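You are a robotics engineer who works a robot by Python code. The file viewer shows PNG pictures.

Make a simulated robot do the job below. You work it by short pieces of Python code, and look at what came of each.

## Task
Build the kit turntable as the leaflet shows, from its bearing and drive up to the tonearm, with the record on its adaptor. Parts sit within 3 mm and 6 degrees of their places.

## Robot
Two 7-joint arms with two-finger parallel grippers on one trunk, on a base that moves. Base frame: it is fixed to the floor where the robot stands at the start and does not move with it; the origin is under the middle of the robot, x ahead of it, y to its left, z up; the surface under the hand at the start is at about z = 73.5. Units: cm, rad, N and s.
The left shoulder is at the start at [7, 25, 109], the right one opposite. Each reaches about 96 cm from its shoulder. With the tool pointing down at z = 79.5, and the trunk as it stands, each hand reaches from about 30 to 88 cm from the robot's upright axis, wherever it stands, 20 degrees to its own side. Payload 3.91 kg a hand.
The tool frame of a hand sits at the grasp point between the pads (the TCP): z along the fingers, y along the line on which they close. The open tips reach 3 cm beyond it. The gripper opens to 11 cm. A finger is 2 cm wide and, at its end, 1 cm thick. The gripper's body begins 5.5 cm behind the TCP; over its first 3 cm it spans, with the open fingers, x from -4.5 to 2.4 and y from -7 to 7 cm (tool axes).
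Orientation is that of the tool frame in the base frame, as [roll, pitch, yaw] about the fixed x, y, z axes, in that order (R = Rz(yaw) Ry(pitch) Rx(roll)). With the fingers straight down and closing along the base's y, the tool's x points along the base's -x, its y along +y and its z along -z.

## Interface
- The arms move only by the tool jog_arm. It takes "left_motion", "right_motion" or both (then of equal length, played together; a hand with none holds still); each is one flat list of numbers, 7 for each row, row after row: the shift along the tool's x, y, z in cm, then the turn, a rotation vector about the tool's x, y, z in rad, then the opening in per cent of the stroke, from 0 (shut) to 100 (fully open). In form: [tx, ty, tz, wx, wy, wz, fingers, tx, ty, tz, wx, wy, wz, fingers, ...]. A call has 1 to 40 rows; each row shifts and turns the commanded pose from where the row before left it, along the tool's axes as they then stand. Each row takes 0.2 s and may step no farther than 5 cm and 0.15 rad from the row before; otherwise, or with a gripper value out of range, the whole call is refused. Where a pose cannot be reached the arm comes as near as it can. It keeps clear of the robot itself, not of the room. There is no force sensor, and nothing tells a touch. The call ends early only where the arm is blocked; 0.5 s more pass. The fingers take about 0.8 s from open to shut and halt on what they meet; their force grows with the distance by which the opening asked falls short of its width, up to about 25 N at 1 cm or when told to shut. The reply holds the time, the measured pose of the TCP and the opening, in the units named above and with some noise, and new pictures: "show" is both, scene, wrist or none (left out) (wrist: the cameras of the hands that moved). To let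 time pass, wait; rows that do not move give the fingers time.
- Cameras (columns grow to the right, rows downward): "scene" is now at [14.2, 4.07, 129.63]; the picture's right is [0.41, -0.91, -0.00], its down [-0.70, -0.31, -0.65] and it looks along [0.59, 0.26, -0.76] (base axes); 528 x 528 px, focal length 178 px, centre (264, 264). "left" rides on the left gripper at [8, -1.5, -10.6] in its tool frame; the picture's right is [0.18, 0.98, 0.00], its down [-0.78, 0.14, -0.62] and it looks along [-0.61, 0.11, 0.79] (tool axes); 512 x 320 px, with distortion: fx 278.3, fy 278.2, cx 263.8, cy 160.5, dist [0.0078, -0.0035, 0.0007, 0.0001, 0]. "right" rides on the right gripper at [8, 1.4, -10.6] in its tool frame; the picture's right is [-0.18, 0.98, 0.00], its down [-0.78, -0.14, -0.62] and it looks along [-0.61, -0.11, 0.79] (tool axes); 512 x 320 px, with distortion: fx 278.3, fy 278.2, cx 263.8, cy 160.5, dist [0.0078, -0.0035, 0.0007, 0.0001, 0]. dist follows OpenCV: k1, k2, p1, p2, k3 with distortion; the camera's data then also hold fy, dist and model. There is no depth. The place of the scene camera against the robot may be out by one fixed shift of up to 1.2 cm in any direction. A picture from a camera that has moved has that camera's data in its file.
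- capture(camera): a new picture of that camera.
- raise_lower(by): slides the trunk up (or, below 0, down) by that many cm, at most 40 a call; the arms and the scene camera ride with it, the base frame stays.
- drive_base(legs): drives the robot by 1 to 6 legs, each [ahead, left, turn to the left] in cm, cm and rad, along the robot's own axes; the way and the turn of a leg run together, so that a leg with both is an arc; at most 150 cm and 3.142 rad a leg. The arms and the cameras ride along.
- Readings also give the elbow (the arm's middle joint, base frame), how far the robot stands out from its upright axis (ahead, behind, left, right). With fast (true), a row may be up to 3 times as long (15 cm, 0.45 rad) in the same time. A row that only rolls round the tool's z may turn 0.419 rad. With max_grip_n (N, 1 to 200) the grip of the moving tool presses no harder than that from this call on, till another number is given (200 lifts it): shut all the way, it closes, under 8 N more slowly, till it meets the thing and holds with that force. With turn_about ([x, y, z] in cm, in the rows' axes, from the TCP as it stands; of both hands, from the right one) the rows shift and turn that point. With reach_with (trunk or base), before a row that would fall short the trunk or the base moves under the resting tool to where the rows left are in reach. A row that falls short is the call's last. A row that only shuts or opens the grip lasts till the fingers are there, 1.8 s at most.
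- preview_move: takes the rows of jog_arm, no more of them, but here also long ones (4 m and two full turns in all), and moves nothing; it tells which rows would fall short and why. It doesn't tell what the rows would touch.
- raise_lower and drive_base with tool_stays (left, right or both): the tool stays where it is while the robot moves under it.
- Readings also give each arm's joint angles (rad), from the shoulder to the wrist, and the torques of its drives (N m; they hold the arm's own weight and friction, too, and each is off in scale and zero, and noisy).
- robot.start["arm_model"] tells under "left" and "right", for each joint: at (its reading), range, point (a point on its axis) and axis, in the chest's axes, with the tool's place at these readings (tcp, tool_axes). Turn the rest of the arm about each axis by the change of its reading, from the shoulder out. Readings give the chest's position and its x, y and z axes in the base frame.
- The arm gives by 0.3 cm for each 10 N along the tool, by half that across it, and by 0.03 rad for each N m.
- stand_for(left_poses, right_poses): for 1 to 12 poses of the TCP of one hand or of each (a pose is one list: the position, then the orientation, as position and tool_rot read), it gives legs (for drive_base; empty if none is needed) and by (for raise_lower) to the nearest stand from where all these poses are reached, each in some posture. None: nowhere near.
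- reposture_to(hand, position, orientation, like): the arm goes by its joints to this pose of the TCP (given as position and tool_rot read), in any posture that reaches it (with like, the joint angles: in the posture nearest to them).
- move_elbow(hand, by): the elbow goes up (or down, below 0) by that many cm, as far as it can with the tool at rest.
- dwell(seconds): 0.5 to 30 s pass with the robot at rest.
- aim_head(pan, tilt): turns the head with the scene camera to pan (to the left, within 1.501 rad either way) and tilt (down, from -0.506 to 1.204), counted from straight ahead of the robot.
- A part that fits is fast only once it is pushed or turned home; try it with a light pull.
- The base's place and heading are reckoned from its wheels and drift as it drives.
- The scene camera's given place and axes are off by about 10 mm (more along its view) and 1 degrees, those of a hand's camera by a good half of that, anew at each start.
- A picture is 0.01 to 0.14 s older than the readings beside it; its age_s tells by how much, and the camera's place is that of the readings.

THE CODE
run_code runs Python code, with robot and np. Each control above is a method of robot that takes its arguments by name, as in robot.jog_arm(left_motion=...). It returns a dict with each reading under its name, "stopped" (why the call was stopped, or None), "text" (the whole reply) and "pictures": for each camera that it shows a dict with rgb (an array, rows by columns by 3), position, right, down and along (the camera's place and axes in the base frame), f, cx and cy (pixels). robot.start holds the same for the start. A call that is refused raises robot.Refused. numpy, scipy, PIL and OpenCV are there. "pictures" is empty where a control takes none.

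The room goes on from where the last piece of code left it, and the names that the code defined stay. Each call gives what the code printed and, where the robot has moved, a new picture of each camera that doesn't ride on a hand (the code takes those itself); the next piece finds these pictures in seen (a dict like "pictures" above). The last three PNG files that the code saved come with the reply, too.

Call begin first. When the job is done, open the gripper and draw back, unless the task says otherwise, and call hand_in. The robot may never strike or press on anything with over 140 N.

Request:
begin()

```text
The code runs in /workdir/runs/start0.
t: 0.0
left_position: [53.54, 43.6, 106.55]
left_tool_rot: [-3.139, -0.002, 3.141]
left_opening: 11.0
left_joint angles: [1.578, 1.157, -1.126, 1.751, 1.658, -2.012, 0.613]
left_joint torques: [18.08, 0.7, 9.86, -0.3, 0.04, -0.16, 0.06]
left_elbow: [24.7, 60.93, 109.9]
right_position: [53.27, 2.73, 106.8]
right_tool_rot: [-3.14, -0.002, -3.14]
right_opening: 11.0
right_joint angles: [1.632, 0.204, -1.199, 1.62, -1.489, 1.95, -1.698]
right_joint torques: [25.01, -0.78, 5.12, -1.88, -0.14, -0.16, -0.02]
right_elbow: [46.78, -31.43, 112.03]
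trunk travel left (down, up): [-52.5, 41.5]
robot x, y, heading: [0.0, -0.09, -0.002]
stands out: [59.3, 29.0, 69.0, 38.4]
chest position: [0.42, 0.2, 108.82]
chest axes: [[1.0, 0.0, -0.0039], [0.0, 1.0, -0.0016], [0.0039, 0.0016, 1.0]]
head pan, tilt: [0.417, 0.864]
at 0 s; pictures: scene
```

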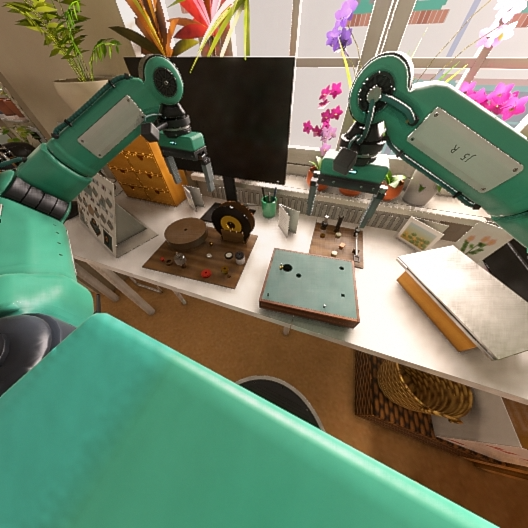

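```python
from PIL import Image
import cv2, json
def save(p,name,s=2):
    im=Image.fromarray(p['rgb'] if isinstance(p,dict) else p)
    if s!=1: im=im.resize((int(im.width*s),int(im.height*s)),Image.LANCZOS)
    im.save(name)
print(robot.start.keys())
print(robot.start['arm_model'])
for c in ['left','right','scene']:
    r=robot.capture(camera=c)
    p=r['pictures'][c]
    print({k:v for k,v in p.items() if k!='rgb'})
    save(p,c+'.png',2 if c!='scene' else 3)
print(r.keys())
```

```text
dict_keys(['stopped', 'text', 't', 'left_position', 'left_tool_rot', 'left_opening', 'left_joint angles', 'left_joint torques', 'left_elbow', 'right_position', 'right_tool_rot', 'right_opening', 'right_joint angles', 'right_joint torques', 'right_elbow', 'trunk travel left (down, up)', 'robot x, y, heading', 'stands out', 'chest position', 'chest axes', 'head pan, tilt', 'pictures', 'arm_model'])
{'left': {'at': [1.5776, 1.15785, -1.12556, 1.75126, 1.65806, -2.01184, 0.61313], 'range': [[-1.15192, 2.96706], [-0.40143, 2.56563], [-2.56563, 2.56563], [0.03491, 2.51327], [-2.86234, 2.86234], [-2.00713, 2.00713], [-3.00197, 3.00197]], 'point': [[6.57, 17.26, 0.09], [6.57, 24.82, 0.1], [11.39, 35.81, 0.17], [24.27, 60.73, 1.21], [34.07, 56.23, 6.48], [52.61, 43.12, 17.31], [52.64, 43.13, 11.81]], 'axis': [[0.0, -1.0, -0.0016], [-0.0107, -0.0016, 0.9999], [-0.4012, -0.916, -0.0058], [0.404, -0.1713, -0.8986], [-0.7367, 0.5214, -0.4306], [-0.5754, -0.8178, -0.0059], [-0.0068, -0.0024, 1.0]], 'slides': [False, False, False, False, False, False, False], 'tcp': [52.74, 43.16, -1.69], 'tool_axes': [[-1.0, 0.0, -0.0068], [0.0, 1.0, 0.0024], [0.0068, 0.0024, -1.0]]}, 'right': {'at': [1.63223, 0.20403, -1.19852, 1.62019, -1.48911, 1.95023, -1.6989], 'range': [[-1.15192, 2.96706], [-0.40143, 2.56563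], [-2.56563, 2.56563], [0.03491, 2.51327], [-2.86234, 2.86234], [-2.00713, 2.00713], [-3.00197, 3.00197]], 'point': [[6.57, -17.62, 0.03], [6.57, -25.18, 0.02], [18.3, -27.61, 0.78], [45.99, -31.46, 3.32], [49.33, -20.88, 7.9], [52.26, 2.28, 17.29], [52.29, 2.29, 11.79]], 'axis': [[0.0, -1.0, -0.0016], [0.0653, 0.0016, -0.9979], [0.9772, -0.2027, 0.0636], [-0.1344, -0.3577, 0.9241], [0.1162, 0.9204, 0.3732], [-0.9918, 0.1278, -0.0064], [0.0068, 0.0022, -1.0]], 'slides': [False, False, False, False, False, False, False], 'tcp': [52.38, 2.32, -1.71], 'tool_axes': [[-1.0, 0.0, -0.0068], [0.0, 1.0, 0.0022], [0.0068, 0.0022, -1.0]]}}
{'position': array([ 45.54,  42.09, 117.2 ]), 'right': array([-1.785e-01,  9.839e-01, -7.000e-04]), 'down': array([0.7763, 0.1413, 0.6143]), 'along': array([ 0.6044,  0.1092, -0.7891]), 'f': 278.3, 'cx': 263.8, 'cy': 160.5, 'fy': 278.2, 'dist': array([ 0.0078, -0.0035,  0.0007,  0.0001,  0.    ]), 'model': 'radial', 'age_s': 0.054}
{'position': array([ 45.21,   4.17, 117.27]), 'right': array([ 1.784e-01,  9.840e-01, -1.000e-04]), 'down': array([ 0.7764, -0.1407,  0.6144]), 'along': array([ 0.6045, -0.1097, -0.789 ]), 'f': 278.3, 'cx': 263.8, 'cy': 160.5, 'fy': 278.2, 'dist': array([ 0.0078, -0.0035,  0.0007,  0.0001,  0.    ]), 'model': 'radial', 'age_s': 0.048}
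{'position': array([ 14.2 ,   4.07, 129.63]), 'right': array([ 4.051e-01, -9.143e-01, -1.000e-04]), 'down': array([-0.6974, -0.309 , -0.6466]), 'along': array([ 0.5912,  0.262 , -0.7628]), 'f': 178.0, 'cx': 264.0, 'cy': 264.0, 'age_s': 0.047}
dict_keys(['stopped', 'text', 'taken', 'pictures'])
at 0 s; pictures: left.png, right.png, scene.png
```

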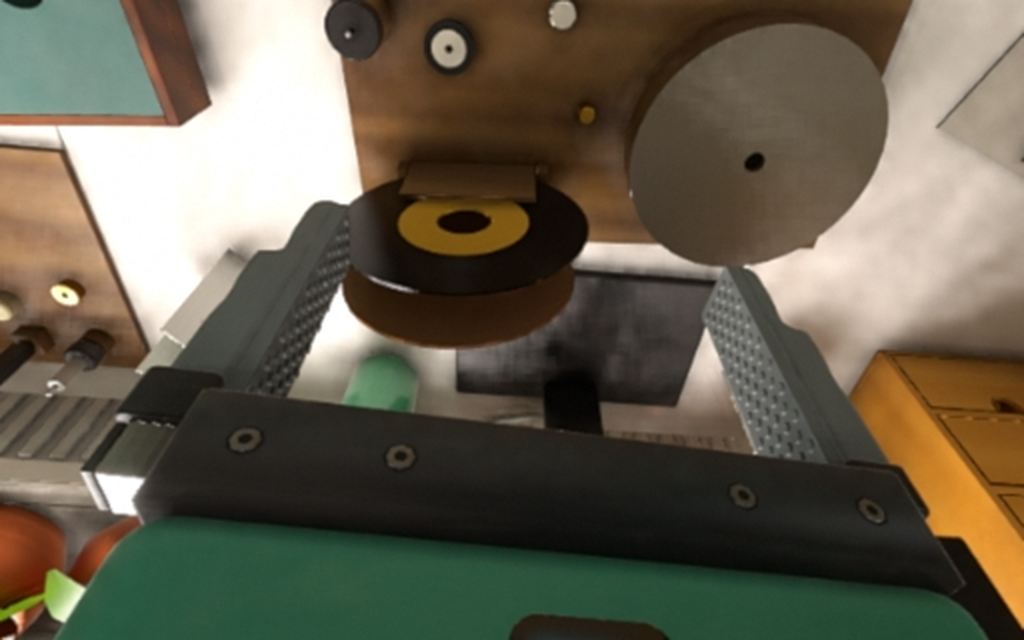

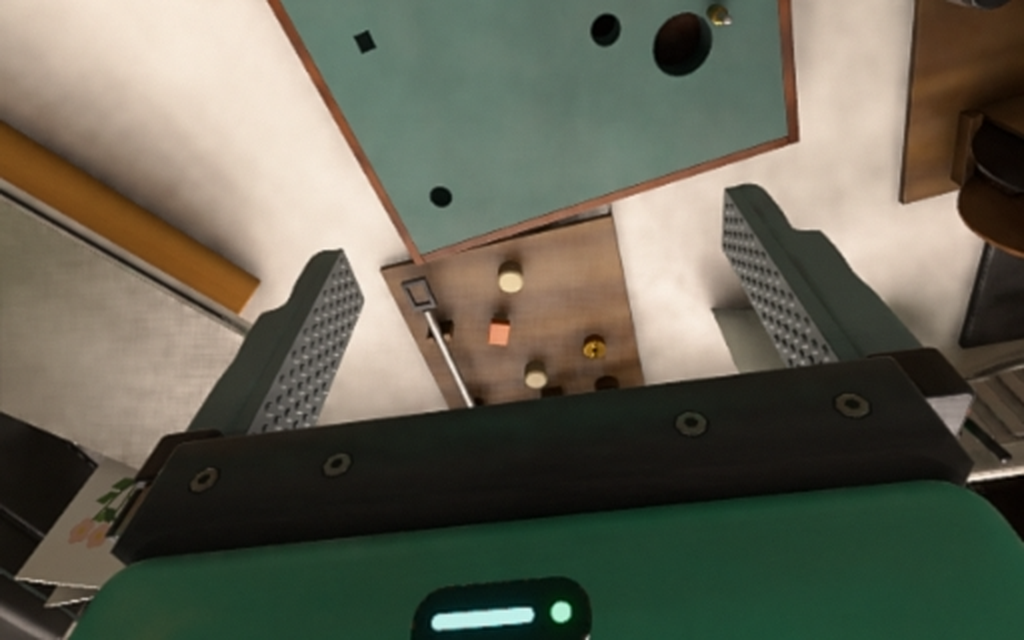

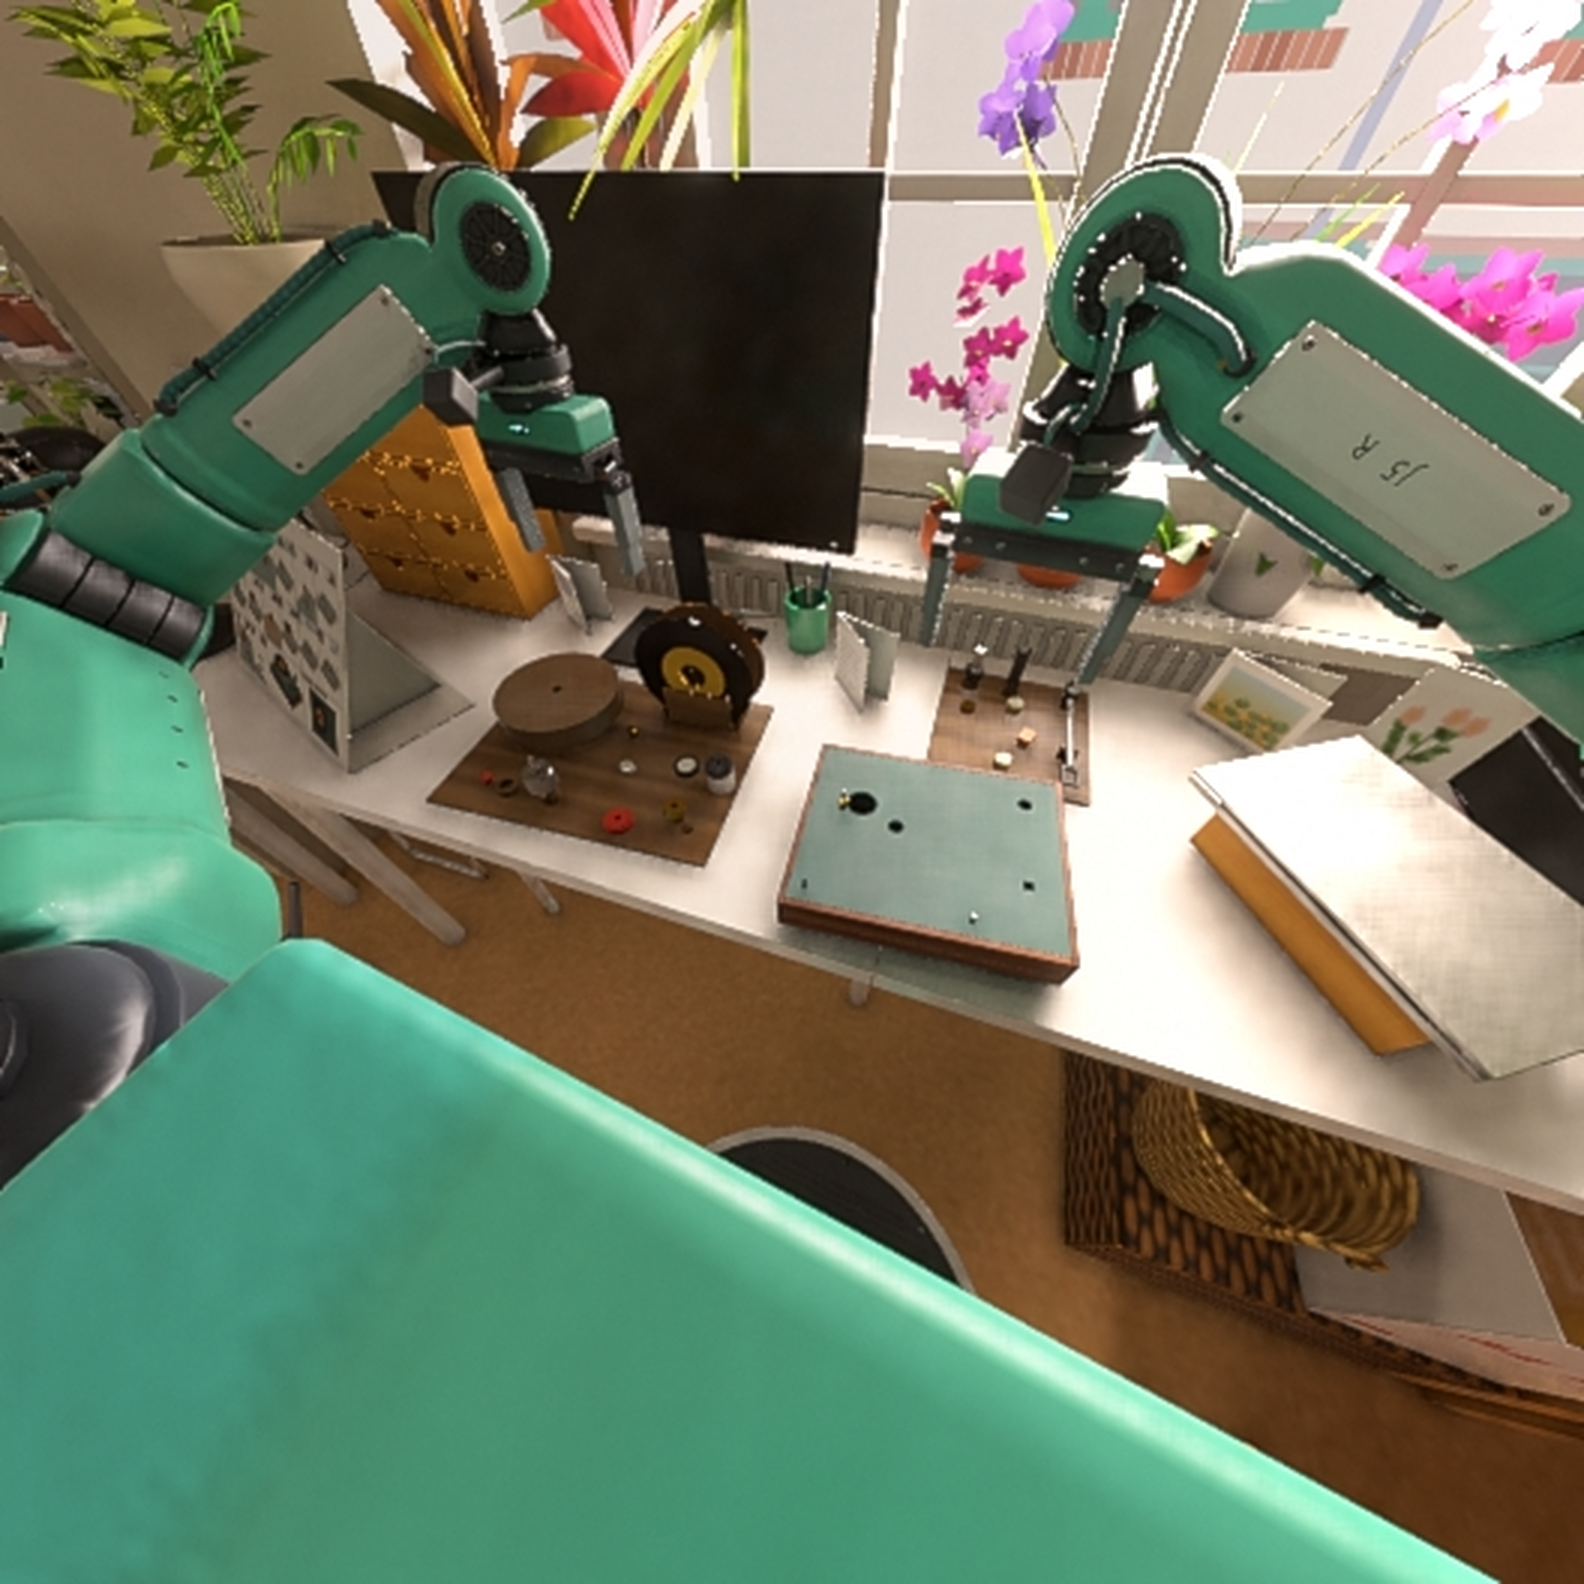

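```python
from scipy.spatial.transform import Rotation as Rot
np.set_printoptions(precision=3,suppress=True,linewidth=160)
def ray(p,u,v):
    if 'dist' in p:
        K=np.array([[p['f'],0,p['cx']],[0,p['fy'],p['cy']],[0,0,1]])
        x,y=cv2.undistortPoints(np.array([[[u,v]]],float),K,np.array(p['dist']))[0,0]
    else:
        x=(u-p['cx'])/p['f']; y=(v-p['cy'])/p['f']
    d=np.array(p['right'])*x+np.array(p['down'])*y+np.array(p['along'])
    return np.array(p['position']),d/np.linalg.norm(d)
def onz(p,u,v,z):
    o,d=ray(p,u,v); return o+d*(z-o[2])/d[2]
S0=robot.capture(camera='scene')['pictures']['scene']
for n,(u,v,z) in dict(leaf_r=(350,770,73.5),leaf_l=(238,668,73.5),leaf_back=(472,707,73.5),trayL1=(428,800,74),trayL2=(706,864,74),trayL3=(771,707,74),pl1=(779,900,78),pl2=(1078,965,78),pl3=(1062,785,78),pl4=(823,745,78),tr1=(1090,803,74),tr2=(1088,690,74),tr3=(947,665,74),mon=(690,640,74),edge1=(230,775,73.5),edge2=(1580,1200,73.5),book=(1380,1053,73.5),book2=(1192,845,73.5),drawer=(530,615,73.5),drawer2=(390,590,73.5)).items():
    print(n,onz(S0,u/3,v/3,z))
print(robot.start['text'])
```

```text
leaf_r [35.904 82.728 73.5  ]
leaf_l [ 44.702 121.571  73.5  ]
leaf_back [53.285 77.151 73.5  ]
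trayL1 [36.139 67.491 74.   ]
trayL2 [42.47  28.128 74.   ]
trayL3 [72.056 33.335 74.   ]
pl1 [39.64  16.883 78.   ]
pl2 [ 45.116 -13.335  78.   ]
pl3 [69.306 -9.361 78.   ]
pl4 [63.651 21.34  78.   ]
tr1 [ 71.745 -14.177  74.   ]
tr2 [ 96.77  -12.095  74.   ]
tr3 [94.089 10.473 74.   ]
mon [82.672 54.496 74.   ]
edge1 [28.348 97.41  73.5  ]
edge2 [ 43.5   -55.021  73.5  ]
book [ 50.429 -42.531  73.5  ]
book2 [ 70.22  -26.711  73.5  ]
drawer [78.024 87.279 73.5  ]
drawer2 [ 73.788 119.68   73.5  ]
t: 0.0
left_position: [53.54, 43.6, 106.55]
left_tool_rot: [-3.139, -0.002, 3.141]
left_opening: 11.0
left_joint angles: [1.578, 1.157, -1.126, 1.751, 1.658, -2.012, 0.613]
left_joint torques: [18.08, 0.7, 9.86, -0.3, 0.04, -0.16, 0.06]
left_elbow: [24.7, 60.93, 109.9]
right_position: [53.27, 2.73, 106.8]
right_tool_rot: [-3.14, -0.002, -3.14]
right_opening: 11.0
right_joint angles: [1.632, 0.204, -1.199, 1.62, -1.489, 1.95, -1.698]
right_joint torques: [25.01, -0.78, 5.12, -1.88, -0.14, -0.16, -0.02]
right_elbow: [46.78, -31.43, 112.03]
trunk travel left (down, up): [-52.5, 41.5]
robot x, y, heading: [0.0, -0.09, -0.002]
stands out: [59.3, 29.0, 69.0, 38.4]
chest position: [0.42, 0.2, 108.82]
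chest axes: [[1.0, 0.0, -0.0039], [0.0, 1.0, -0.0016], [0.0039, 0.0016, 1.0]]
head pan, tilt: [0.417, 0.864]
at 0 s; pictures: none, as the robot has not moved
```

```python
r=robot.aim_head(pan=1.4,tilt=0.6); save(r['pictures']['scene'],'a.png',2)
r=robot.aim_head(pan=-1.0,tilt=0.7); save(r['pictures']['scene'],'b.png',2)
r=robot.aim_head(pan=0.417,tilt=0.864)
print(r['text'])
```

```text
t: 6.2
left_position: [53.54, 43.61, 106.51]
left_tool_rot: [-3.139, -0.002, 3.141]
left_opening: 11.0
left_joint angles: [1.576, 1.159, -1.126, 1.751, 1.658, -2.011, 0.613]
left_joint torques: [18.0, -0.49, 9.37, 0.06, 0.11, -0.04, 0.0]
left_elbow: [24.7, 60.93, 109.9]
right_position: [53.26, 2.74, 106.83]
right_tool_rot: [-3.14, -0.002, -3.14]
right_opening: 11.0
right_joint angles: [1.634, 0.202, -1.199, 1.62, -1.489, 1.951, -1.698]
right_joint torques: [24.76, -1.33, 5.23, -2.39, -0.3, -0.1, -0.05]
right_elbow: [46.43, -31.47, 112.18]
trunk travel left (down, up): [-52.5, 41.5]
robot x, y, heading: [0.0, -0.09, -0.002]
stands out: [59.3, 29.0, 69.0, 38.4]
chest position: [0.42, 0.2, 108.82]
chest axes: [[1.0, 0.0, -0.0039], [0.0, 1.0, -0.0016], [0.0039, 0.0016, 1.0]]
head pan, tilt: [0.415, 0.866]
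at 6 s; pictures: scene, a.png, b.png
```

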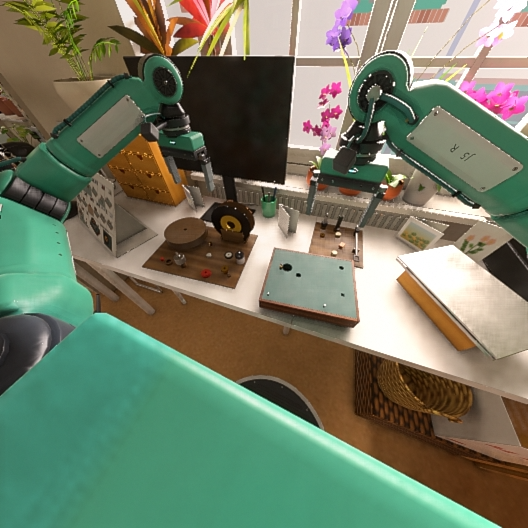

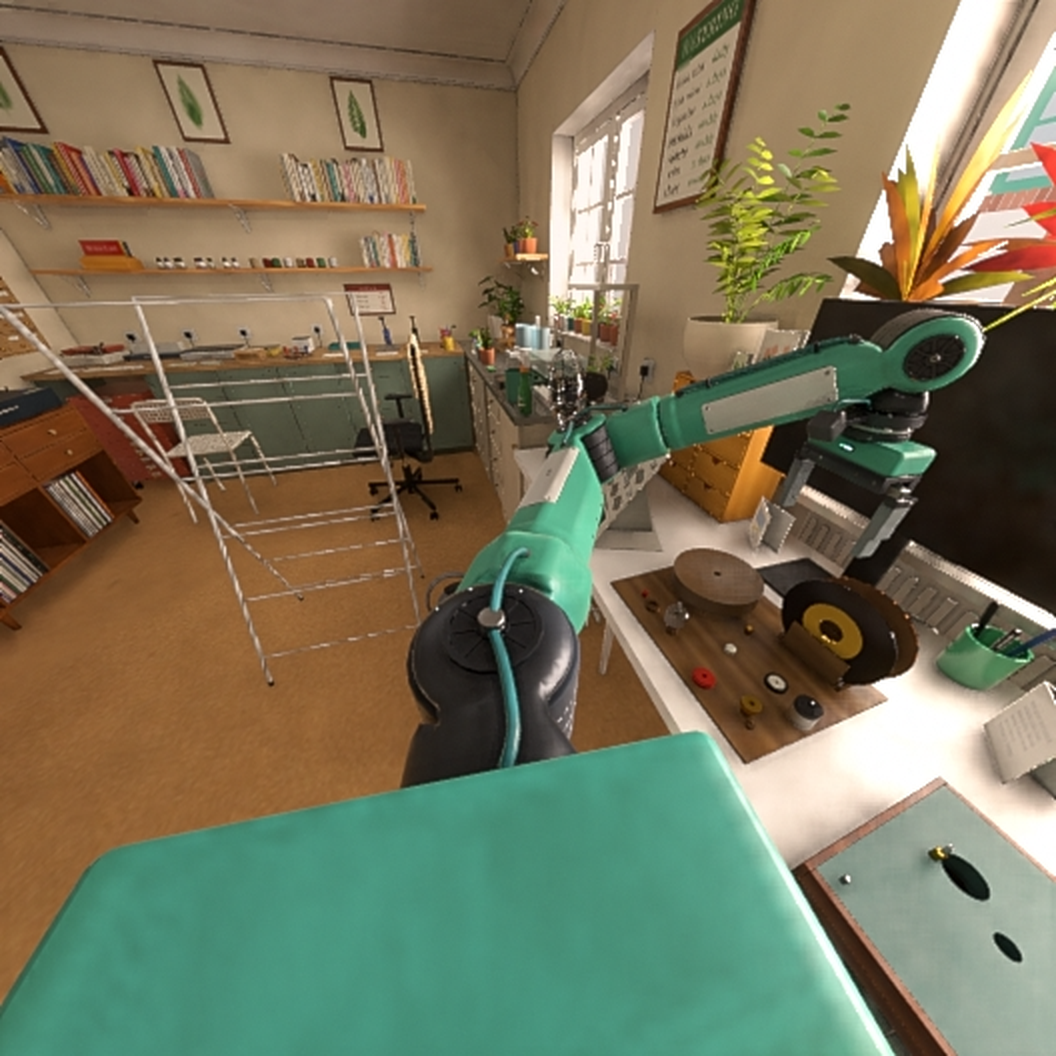

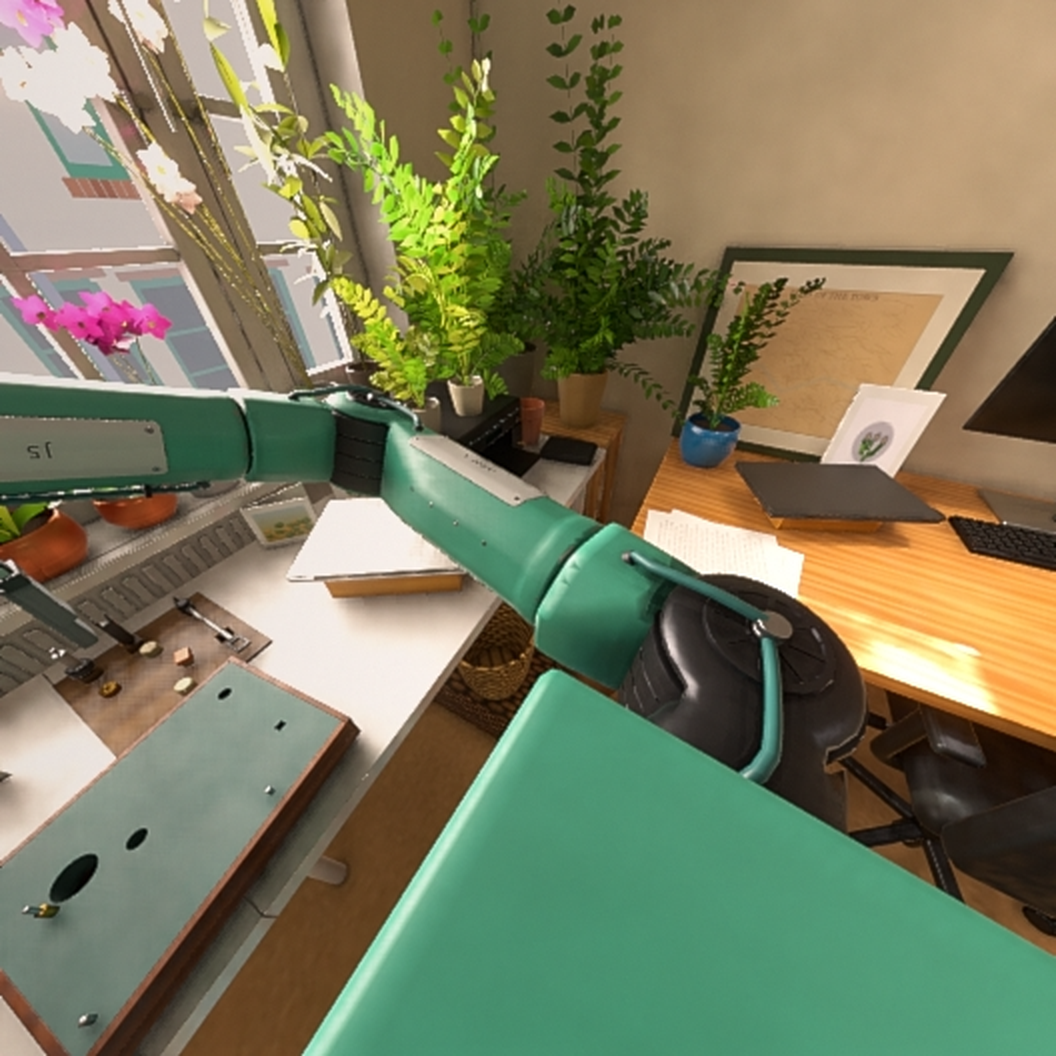

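```python
ST=dict(r)
GR={'left':100.,'right':100.}
def upd(r):
    global ST
    if 'left_position' in r: ST=dict(r)
    return r
def pose(h,r=None):
    r=r or ST
    return np.array(r[h+'_position'],float),Rot.from_euler('xyz',r[h+'_tool_rot']).as_matrix()
def rows_between(p0,R0,p1,R1,g,step=4.0,rstep=0.12):
    d=np.linalg.norm(p1-p0); w=Rot.from_matrix(R0.T@R1).as_rotvec(); a=np.linalg.norm(w)
    n=max(1,int(np.ceil(max(d/step,a/rstep))))
    rows=[]; R=R0.copy(); dR=Rot.from_rotvec(w/n).as_matrix()
    for i in range(n):
        rows.append(list(R.T@(p1-p0)/n)+list(w/n)+[g]); R=R@dR
    return rows
def flat(rows): return [float(x) for r in rows for x in r]
def Rdown(yaw=0,tilt=0,side=0):
    # yaw about base z from start orientation; tilt: fingers swing forward (away from the camera side)
    R0=np.diag([-1.,1,-1])
    return Rot.from_euler('z',yaw).as_matrix()@Rot.from_euler('y',-tilt).as_matrix()@Rot.from_euler('x',side).as_matrix()@R0
CAMT={'left':np.array([8,-1.5,-10.6]),'right':np.array([8,1.4,-10.6])}
def prev(h,wps):
    p,R=pose(h); rows=[]
    for (p1,R1) in wps:
        p1=np.array(p1,float)
        rows+=rows_between(p,R,p1,R1,GR[h],8,0.24); p,R=p1,R1
    r=robot.preview_move(**{h+'_motion':flat(rows[:40])})
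    print(r['text'])
    return r
def go(h,p1=None,R1=None,g=None,step=4.0,rstep=0.12,quiet=False,**kw):
    p,R=pose(h)
    p1=p if p1 is None else np.array(p1,float); R1=R if R1 is None else R1
    if g is not None: GR[h]=float(g)
    rows=rows_between(p,R,p1,R1,GR[h],step,rstep)
    for i in range(0,len(rows),40):
        r=upd(robot.jog_arm(**{h+'_motion':flat(rows[i:i+40])},**kw))
        if r['stopped']: print('STOPPED',r['stopped']); break
    p,R=pose(h)
    e=np.linalg.norm(p-p1); er=np.linalg.norm(Rot.from_matrix(R.T@R1).as_rotvec())
    if not quiet or e>0.5 or er>0.03: print(h,'at',p,'err',p-p1,'rot err %.3f'%er,'open',ST[h+'_opening'],'t',ST['t'])
    return r
PICS={}
def cap(c,name=None,s=2,rot=True):
    p=robot.capture(camera=c)['pictures'][c]
    if name:
        PICS[name]=p
        im=p['rgb']
        if c!='scene' and rot: im=im[::-1,::-1]
        save(np.ascontiguousarray(im),name+'.png',s)
    return p
R1=Rdown(0.35,0.9)
prev('left',[([35,60,112],Rdown(0.35,0.4)),([12,85,106],R1)])
```

```text
every row is in reach
at 6 s; pictures: scene
```

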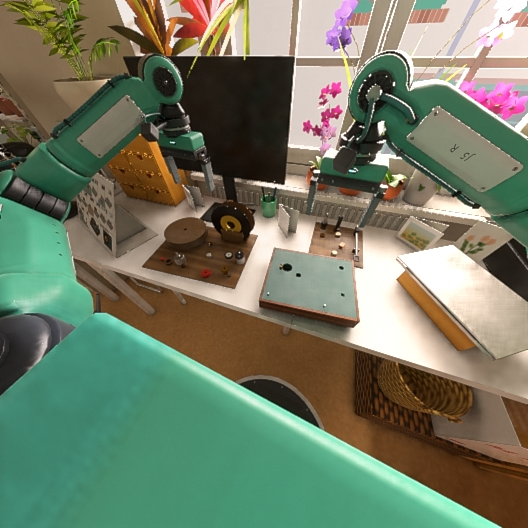

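```python
o,d=ray(S0,345/3,545/3); print(o+d*(83-o[1])/d[1])
go('left',[33,58,113],Rdown(0.2,0.4))
go('left',[12,85,108],Rdown(0.2,0.9))
print(ST['left_elbow'],ST['left_joint angles'])
cap('left','a')
```

```text
[52.96 83.   98.36]
left at [ 32.89  57.62 112.96] err [-0.11 -0.38 -0.04] rot err 0.008 open 11.0 t 8.1
left at [ 11.64  84.91 108.43] err [-0.36 -0.09  0.43] rot err 0.013 open 11.0 t 10.9
[-17.5, 55.06, 99.24] [1.977, 2.334, -1.18, 1.515, 1.773, -1.506, -0.614]
at 11 s; pictures: scene, a.png
```

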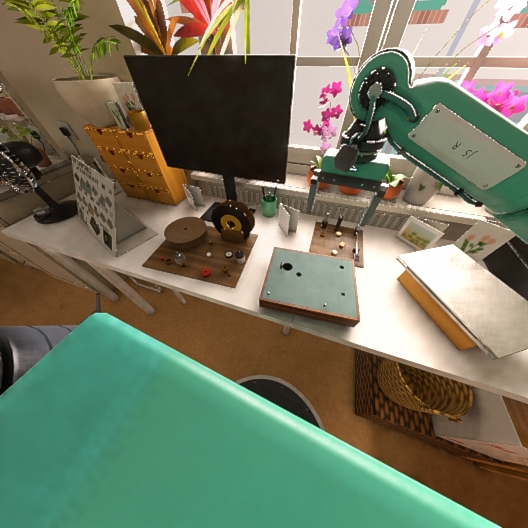

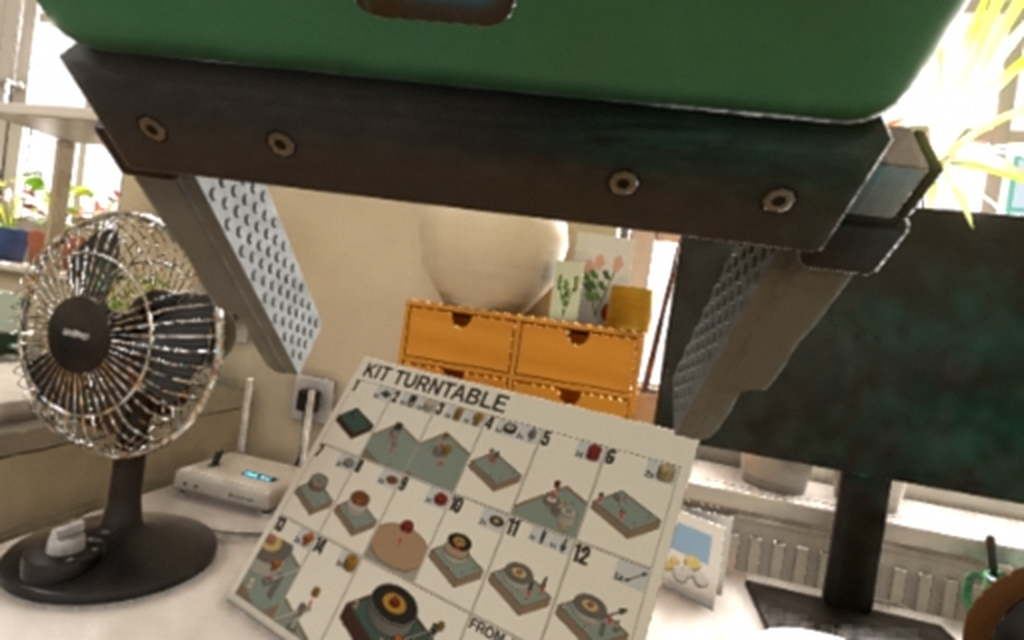

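```python
def uv(x,y,s=2): return 511-((x+0.5)/s-0.5),319-((y+0.5)/s-0.5)
def tri(obs):
    A=np.zeros((3,3));b=np.zeros(3);rs=[]
    for p,u,v in obs:
        o,d=ray(p,u,v);M=np.eye(3)-np.outer(d,d);A+=M;b+=M@o;rs.append((o,M))
    X=np.linalg.solve(A,b)
    return X,np.array([np.linalg.norm(M@(X-o)) for o,M in rs])
S1=seen['scene']; A=PICS['a']
for (x,y),(u,v) in [((366,357),(73,156)),((698,440),(114,181)),((231,599),(80,222))]:
    print(tri([(A,*uv(x,y)),(S1,u,v)]))
```

```text
(array([ 59.774, 116.927, 100.162]), array([0.16, 0.16]))
(array([ 50.19 ,  78.083, 100.036]), array([0.192, 0.192]))
(array([ 44.685, 119.508,  74.97 ]), array([0.785, 0.785]))
at 11 s; pictures: none, as the robot has not moved
```

```python
def unit(v): v=np.array(v,float); return v/np.linalg.norm(v)
def camR(h):
    s=-1 if h=='right' else 1
    r=unit([0.1785*s,0.9839,0]); a=unit([-0.6044,0.1092*s,0.7891]); d=np.cross(a,r); d=unit(d); r=np.cross(d,a)
    return np.c_[r,d,a]
def viewpose(h,T,dirn,dist,rightvec,px=(264,80)):
    # camera looks along dirn at T; raw picture's right ~ rightvec; T at raw pixel px
    a=unit(dirn); r=unit(np.array(rightvec,float)-a*np.dot(rightvec,a)); d=np.cross(a,r)
    Rv=np.c_[r,d,a]
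    v=unit([(px[0]-263.8)/278.3,(px[1]-160.5)/278.3,1])
    ax=np.cross(v,[0,0,1]); Rq=Rot.from_rotvec(unit(ax)*np.arccos(v[2])).as_matrix() if np.linalg.norm(ax)>1e-6 else np.eye(3)
    Rc=Rv@Rq
    R=Rc@camR(h).T
    C=np.array(T,float)-a*dist
    return C-R@CAMT[h],R
LTL=np.array([59.8,116.9,100.1]);LTR=np.array([50.2,78.1,100.1]);LBL=np.array([45.0,120.3,74.3])
lx=unit(LTR-LTL); ly=LBL-LTL; ly=unit(ly-lx*(ly@lx)); ln=np.cross(ly,lx); print(lx,ly,ln)
def leafpose(a,b,dist,px=(264,70)):
    T=LTL+lx*a+ly*b
    p,R=viewpose('left',T,-ln,dist,-lx,px)
    tips=[(p+R@np.array([x,y,3])-LTL)@ln for x in(-1,1) for y in (-6.5,6.5)]
    print('pose',p,'tip clearance',min(tips))
    return p,R
p,R=leafpose(20,15,38,(264,90))
prev('left',[(p,R)])
```

```text
[-0.24  -0.971  0.   ] [-0.492  0.122 -0.862] [-0.837  0.207  0.507]
pose [ 28.261 104.146 102.619] tip clearance 21.41329474362761
left hand would fall short: row 4 (row 4: the arm is stretched; short by 6.2 cm and 0.157 rad; no clear posture reaches the last pose from here; it does with the base 14.1 cm ahead and 14.1 to the left; with reach_with the robot looks for a place from which the rows are in reach)
at 11 s; pictures: scene
```

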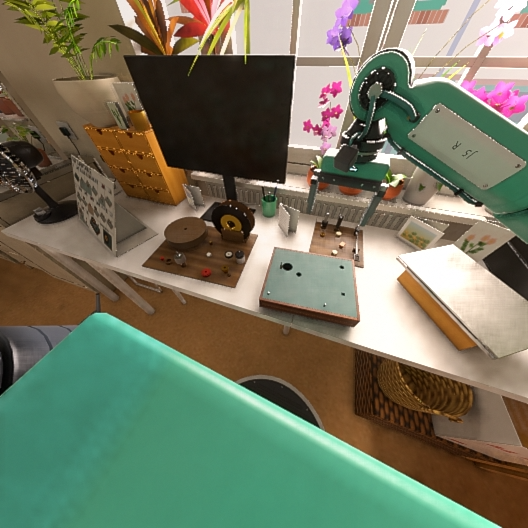

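```python
for u,v in [(152,312),(118,298),(185,303),(286,333)]: print(onz(S1,u,v,0))
r=upd(robot.aim_head(pan=1.4,tilt=0.6)); S2=r['pictures']['scene']; save(S2,'a.png',2)
for u,v in [(270,683),(301,598),(420,630),(423,578),(603,672)]: print(onz(S2,u/2,v/2,0))
```

```text
[ 34.544 107.904   0.   ]
[ 32.459 142.835   0.   ]
[51.044 89.683  0.   ]
[61.354  7.655  0.   ]
[-81.066 109.597   0.   ]
[-85.057 157.623   0.   ]
[-23.837 126.504   0.   ]
[-24.928 162.298   0.   ]
[52.042 91.583  0.   ]
at 13 s; pictures: scene, a.png
```

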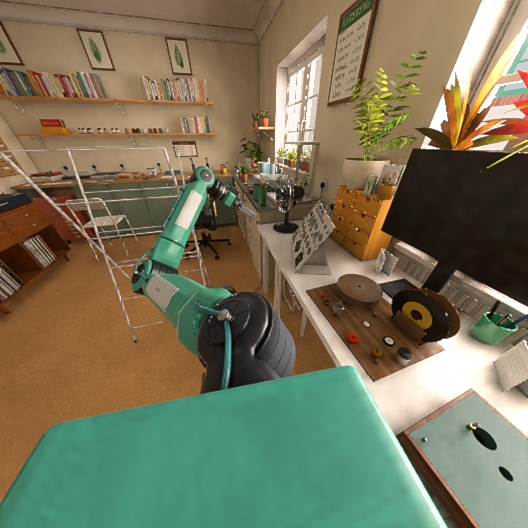

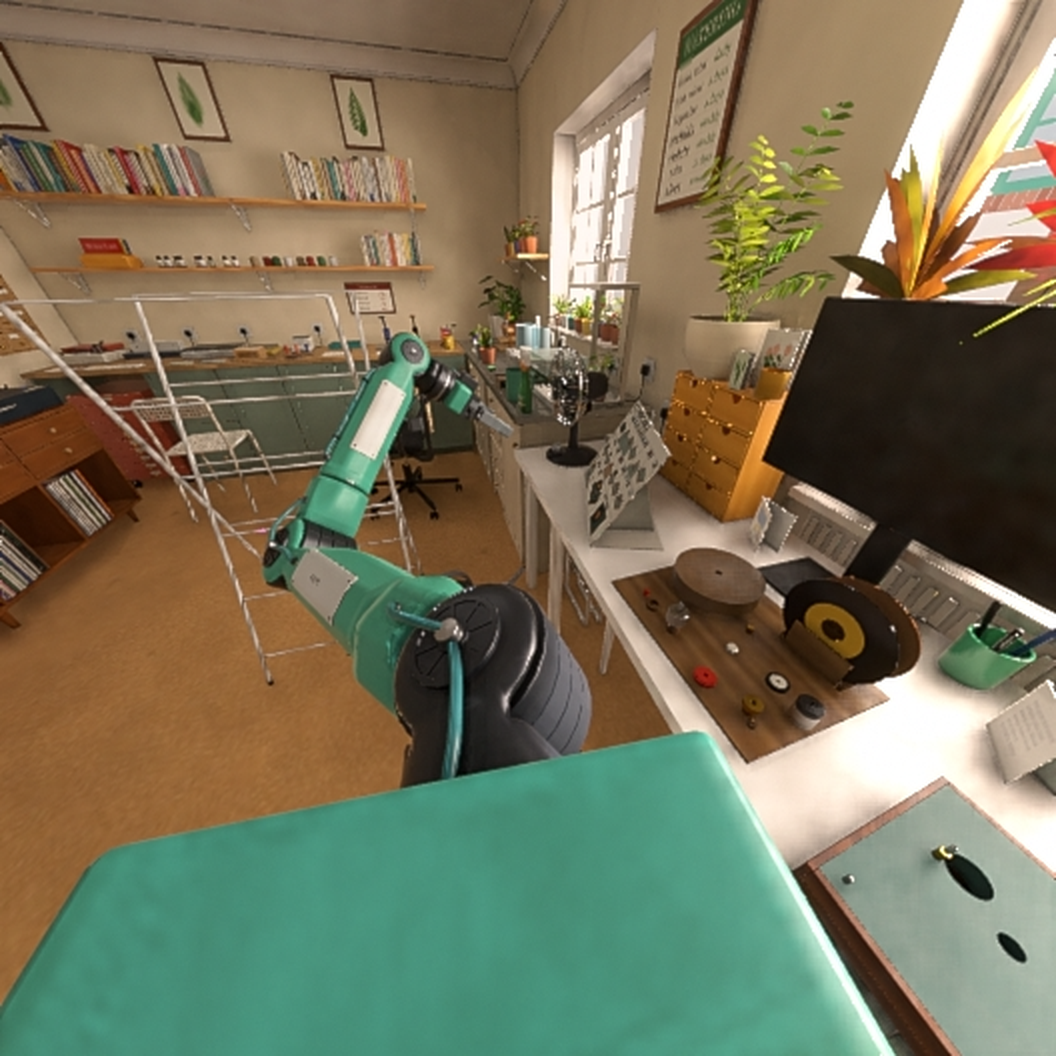

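```python
go('left',[26,70,106],R)
print(ST['left_elbow'])
r=upd(robot.drive_base(legs=[[-2,35,0]])); print(r['text'])
p,R=leafpose(20,15,38,(264,90))
go('left',p,R)
cap('left','a')
```

```text
left at [ 26.06  69.94 105.89] err [ 0.06 -0.06 -0.11] rot err 0.002 open 11.0 t 14.3
[-13.35, 59.0, 101.89]
t: 16.7
left_position: [24.27, 104.8, 106.13]
left_tool_rot: [3.01, 0.613, 2.672]
left_opening: 11.0
left_joint angles: [1.911, 2.183, -1.312, 1.845, 1.861, -1.604, -0.698]
left_joint torques: [-4.74, -8.33, 8.88, 0.26, 0.24, 0.57, -0.04]
left_elbow: [-14.85, 93.86, 102.07]
right_position: [51.32, 37.37, 106.9]
right_tool_rot: [-3.141, -0.004, 3.14]
right_opening: 11.0
right_joint angles: [1.646, 0.208, -1.204, 1.611, -1.477, 1.948, -1.707]
right_joint torques: [24.69, -2.4, 5.39, -2.28, -0.24, -0.17, -0.03]
right_elbow: [44.61, 3.56, 112.22]
trunk travel left (down, up): [-52.0, 42.0]
robot x, y, heading: [-1.83, 35.18, -0.008]
stands out: [57.7, 29.0, 77.8, 38.6]
chest position: [-1.67, 35.29, 108.43]
chest axes: [[1.0, -0.0032, -0.002], [0.0032, 1.0, -0.001], [0.002, 0.001, 1.0]]
head pan, tilt: [1.401, 0.602]
pose [ 28.261 104.146 102.619] tip clearance 21.41329474362761
left at [ 28.33 104.28 102.35] err [ 0.069  0.134 -0.269] rot err 0.005 open 11.0 t 17.5
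at 17 s; pictures: scene, a.png
```

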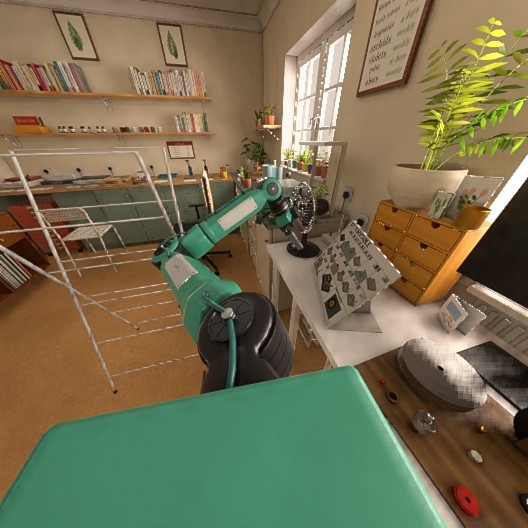

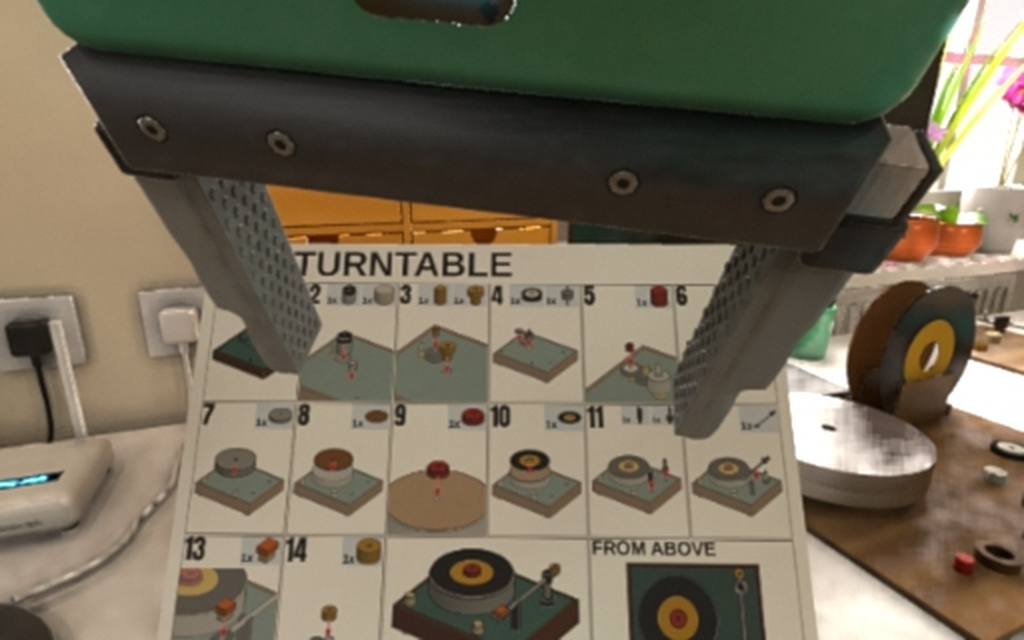

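```python
def proj(p,X):
    X=np.atleast_2d(np.array(X,float))-p['position']
    x=X@p['right']/(X@p['along']); y=X@p['down']/(X@p['along'])
    if 'dist' in p:
        k1,k2,p1,p2,k3=p['dist']; r2=x*x+y*y; f=1+k1*r2+k2*r2**2
        x,y=x*f+2*p1*x*y+p2*(r2+2*x*x), y*f+p1*(r2+2*y*y)+2*p2*x*y
    return np.c_[p['cx']+p['f']*x,p['cy']+p.get('fy',p['f'])*y]
def rect(p,O,ex,ey,a0,a1,b0,b1,ppc):
    a=np.arange(a0,a1,1/ppc);b=np.arange(b0,b1,1/ppc)
    Aa,Bb=np.meshgrid(a,b)
    X=np.array(O)+Aa[...,None]*np.array(ex)+Bb[...,None]*np.array(ey)
    U=proj(p,X.reshape(-1,3)).reshape(len(b),len(a),2).astype(np.float32)
    return cv2.remap(p['rgb'],U[...,0],U[...,1],cv2.INTER_CUBIC)
def avgcap(c,n=4):
    ps=[robot.capture(camera=c)['pictures'][c] for i in range(n)]
    p=dict(ps[-1]); p['rgb']=np.clip(np.mean([q['rgb'].astype(float) for q in ps],0)+0.5,0,255).astype(np.uint8)
    for k in ['position','right','down','along']: p[k]=np.mean([q[k] for q in ps],0)
    return p
LP={}
def leafshot(a,b,name,dist=20):
    p,R=leafpose(a,b,dist,(264,75)); go('left',p,R,step=3)
    P=avgcap('left',3); LP[(a,b)]=P
    save(rect(P,LTL,lx,ly,a-8.5,a+8.5,b-6,b+5.5,80),name+'.png',1)
leafshot(33,7,'c');leafshot(20,7,'b');leafshot(7,7,'a')
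```

```text
pose [ 44.306  86.784 101.029] tip clearance 3.6315778885492946
left at [ 44.54  86.74 101.44] err [ 0.234 -0.044  0.411] rot err 0.006 open 11.0 t 19.5
pose [ 47.429  99.404 101.029] tip clearance 3.631577888549298
left at [ 47.35  99.45 100.86] err [-0.079  0.046 -0.169] rot err 0.008 open 11.0 t 21.0
pose [ 50.551 112.023 101.029] tip clearance 3.6315778885492893
left at [ 50.25 112.15 101.03] err [-0.301  0.127  0.001] rot err 0.005 open 11.0 t 22.5
at 23 s; pictures: scene, c.png, b.png, a.png
```

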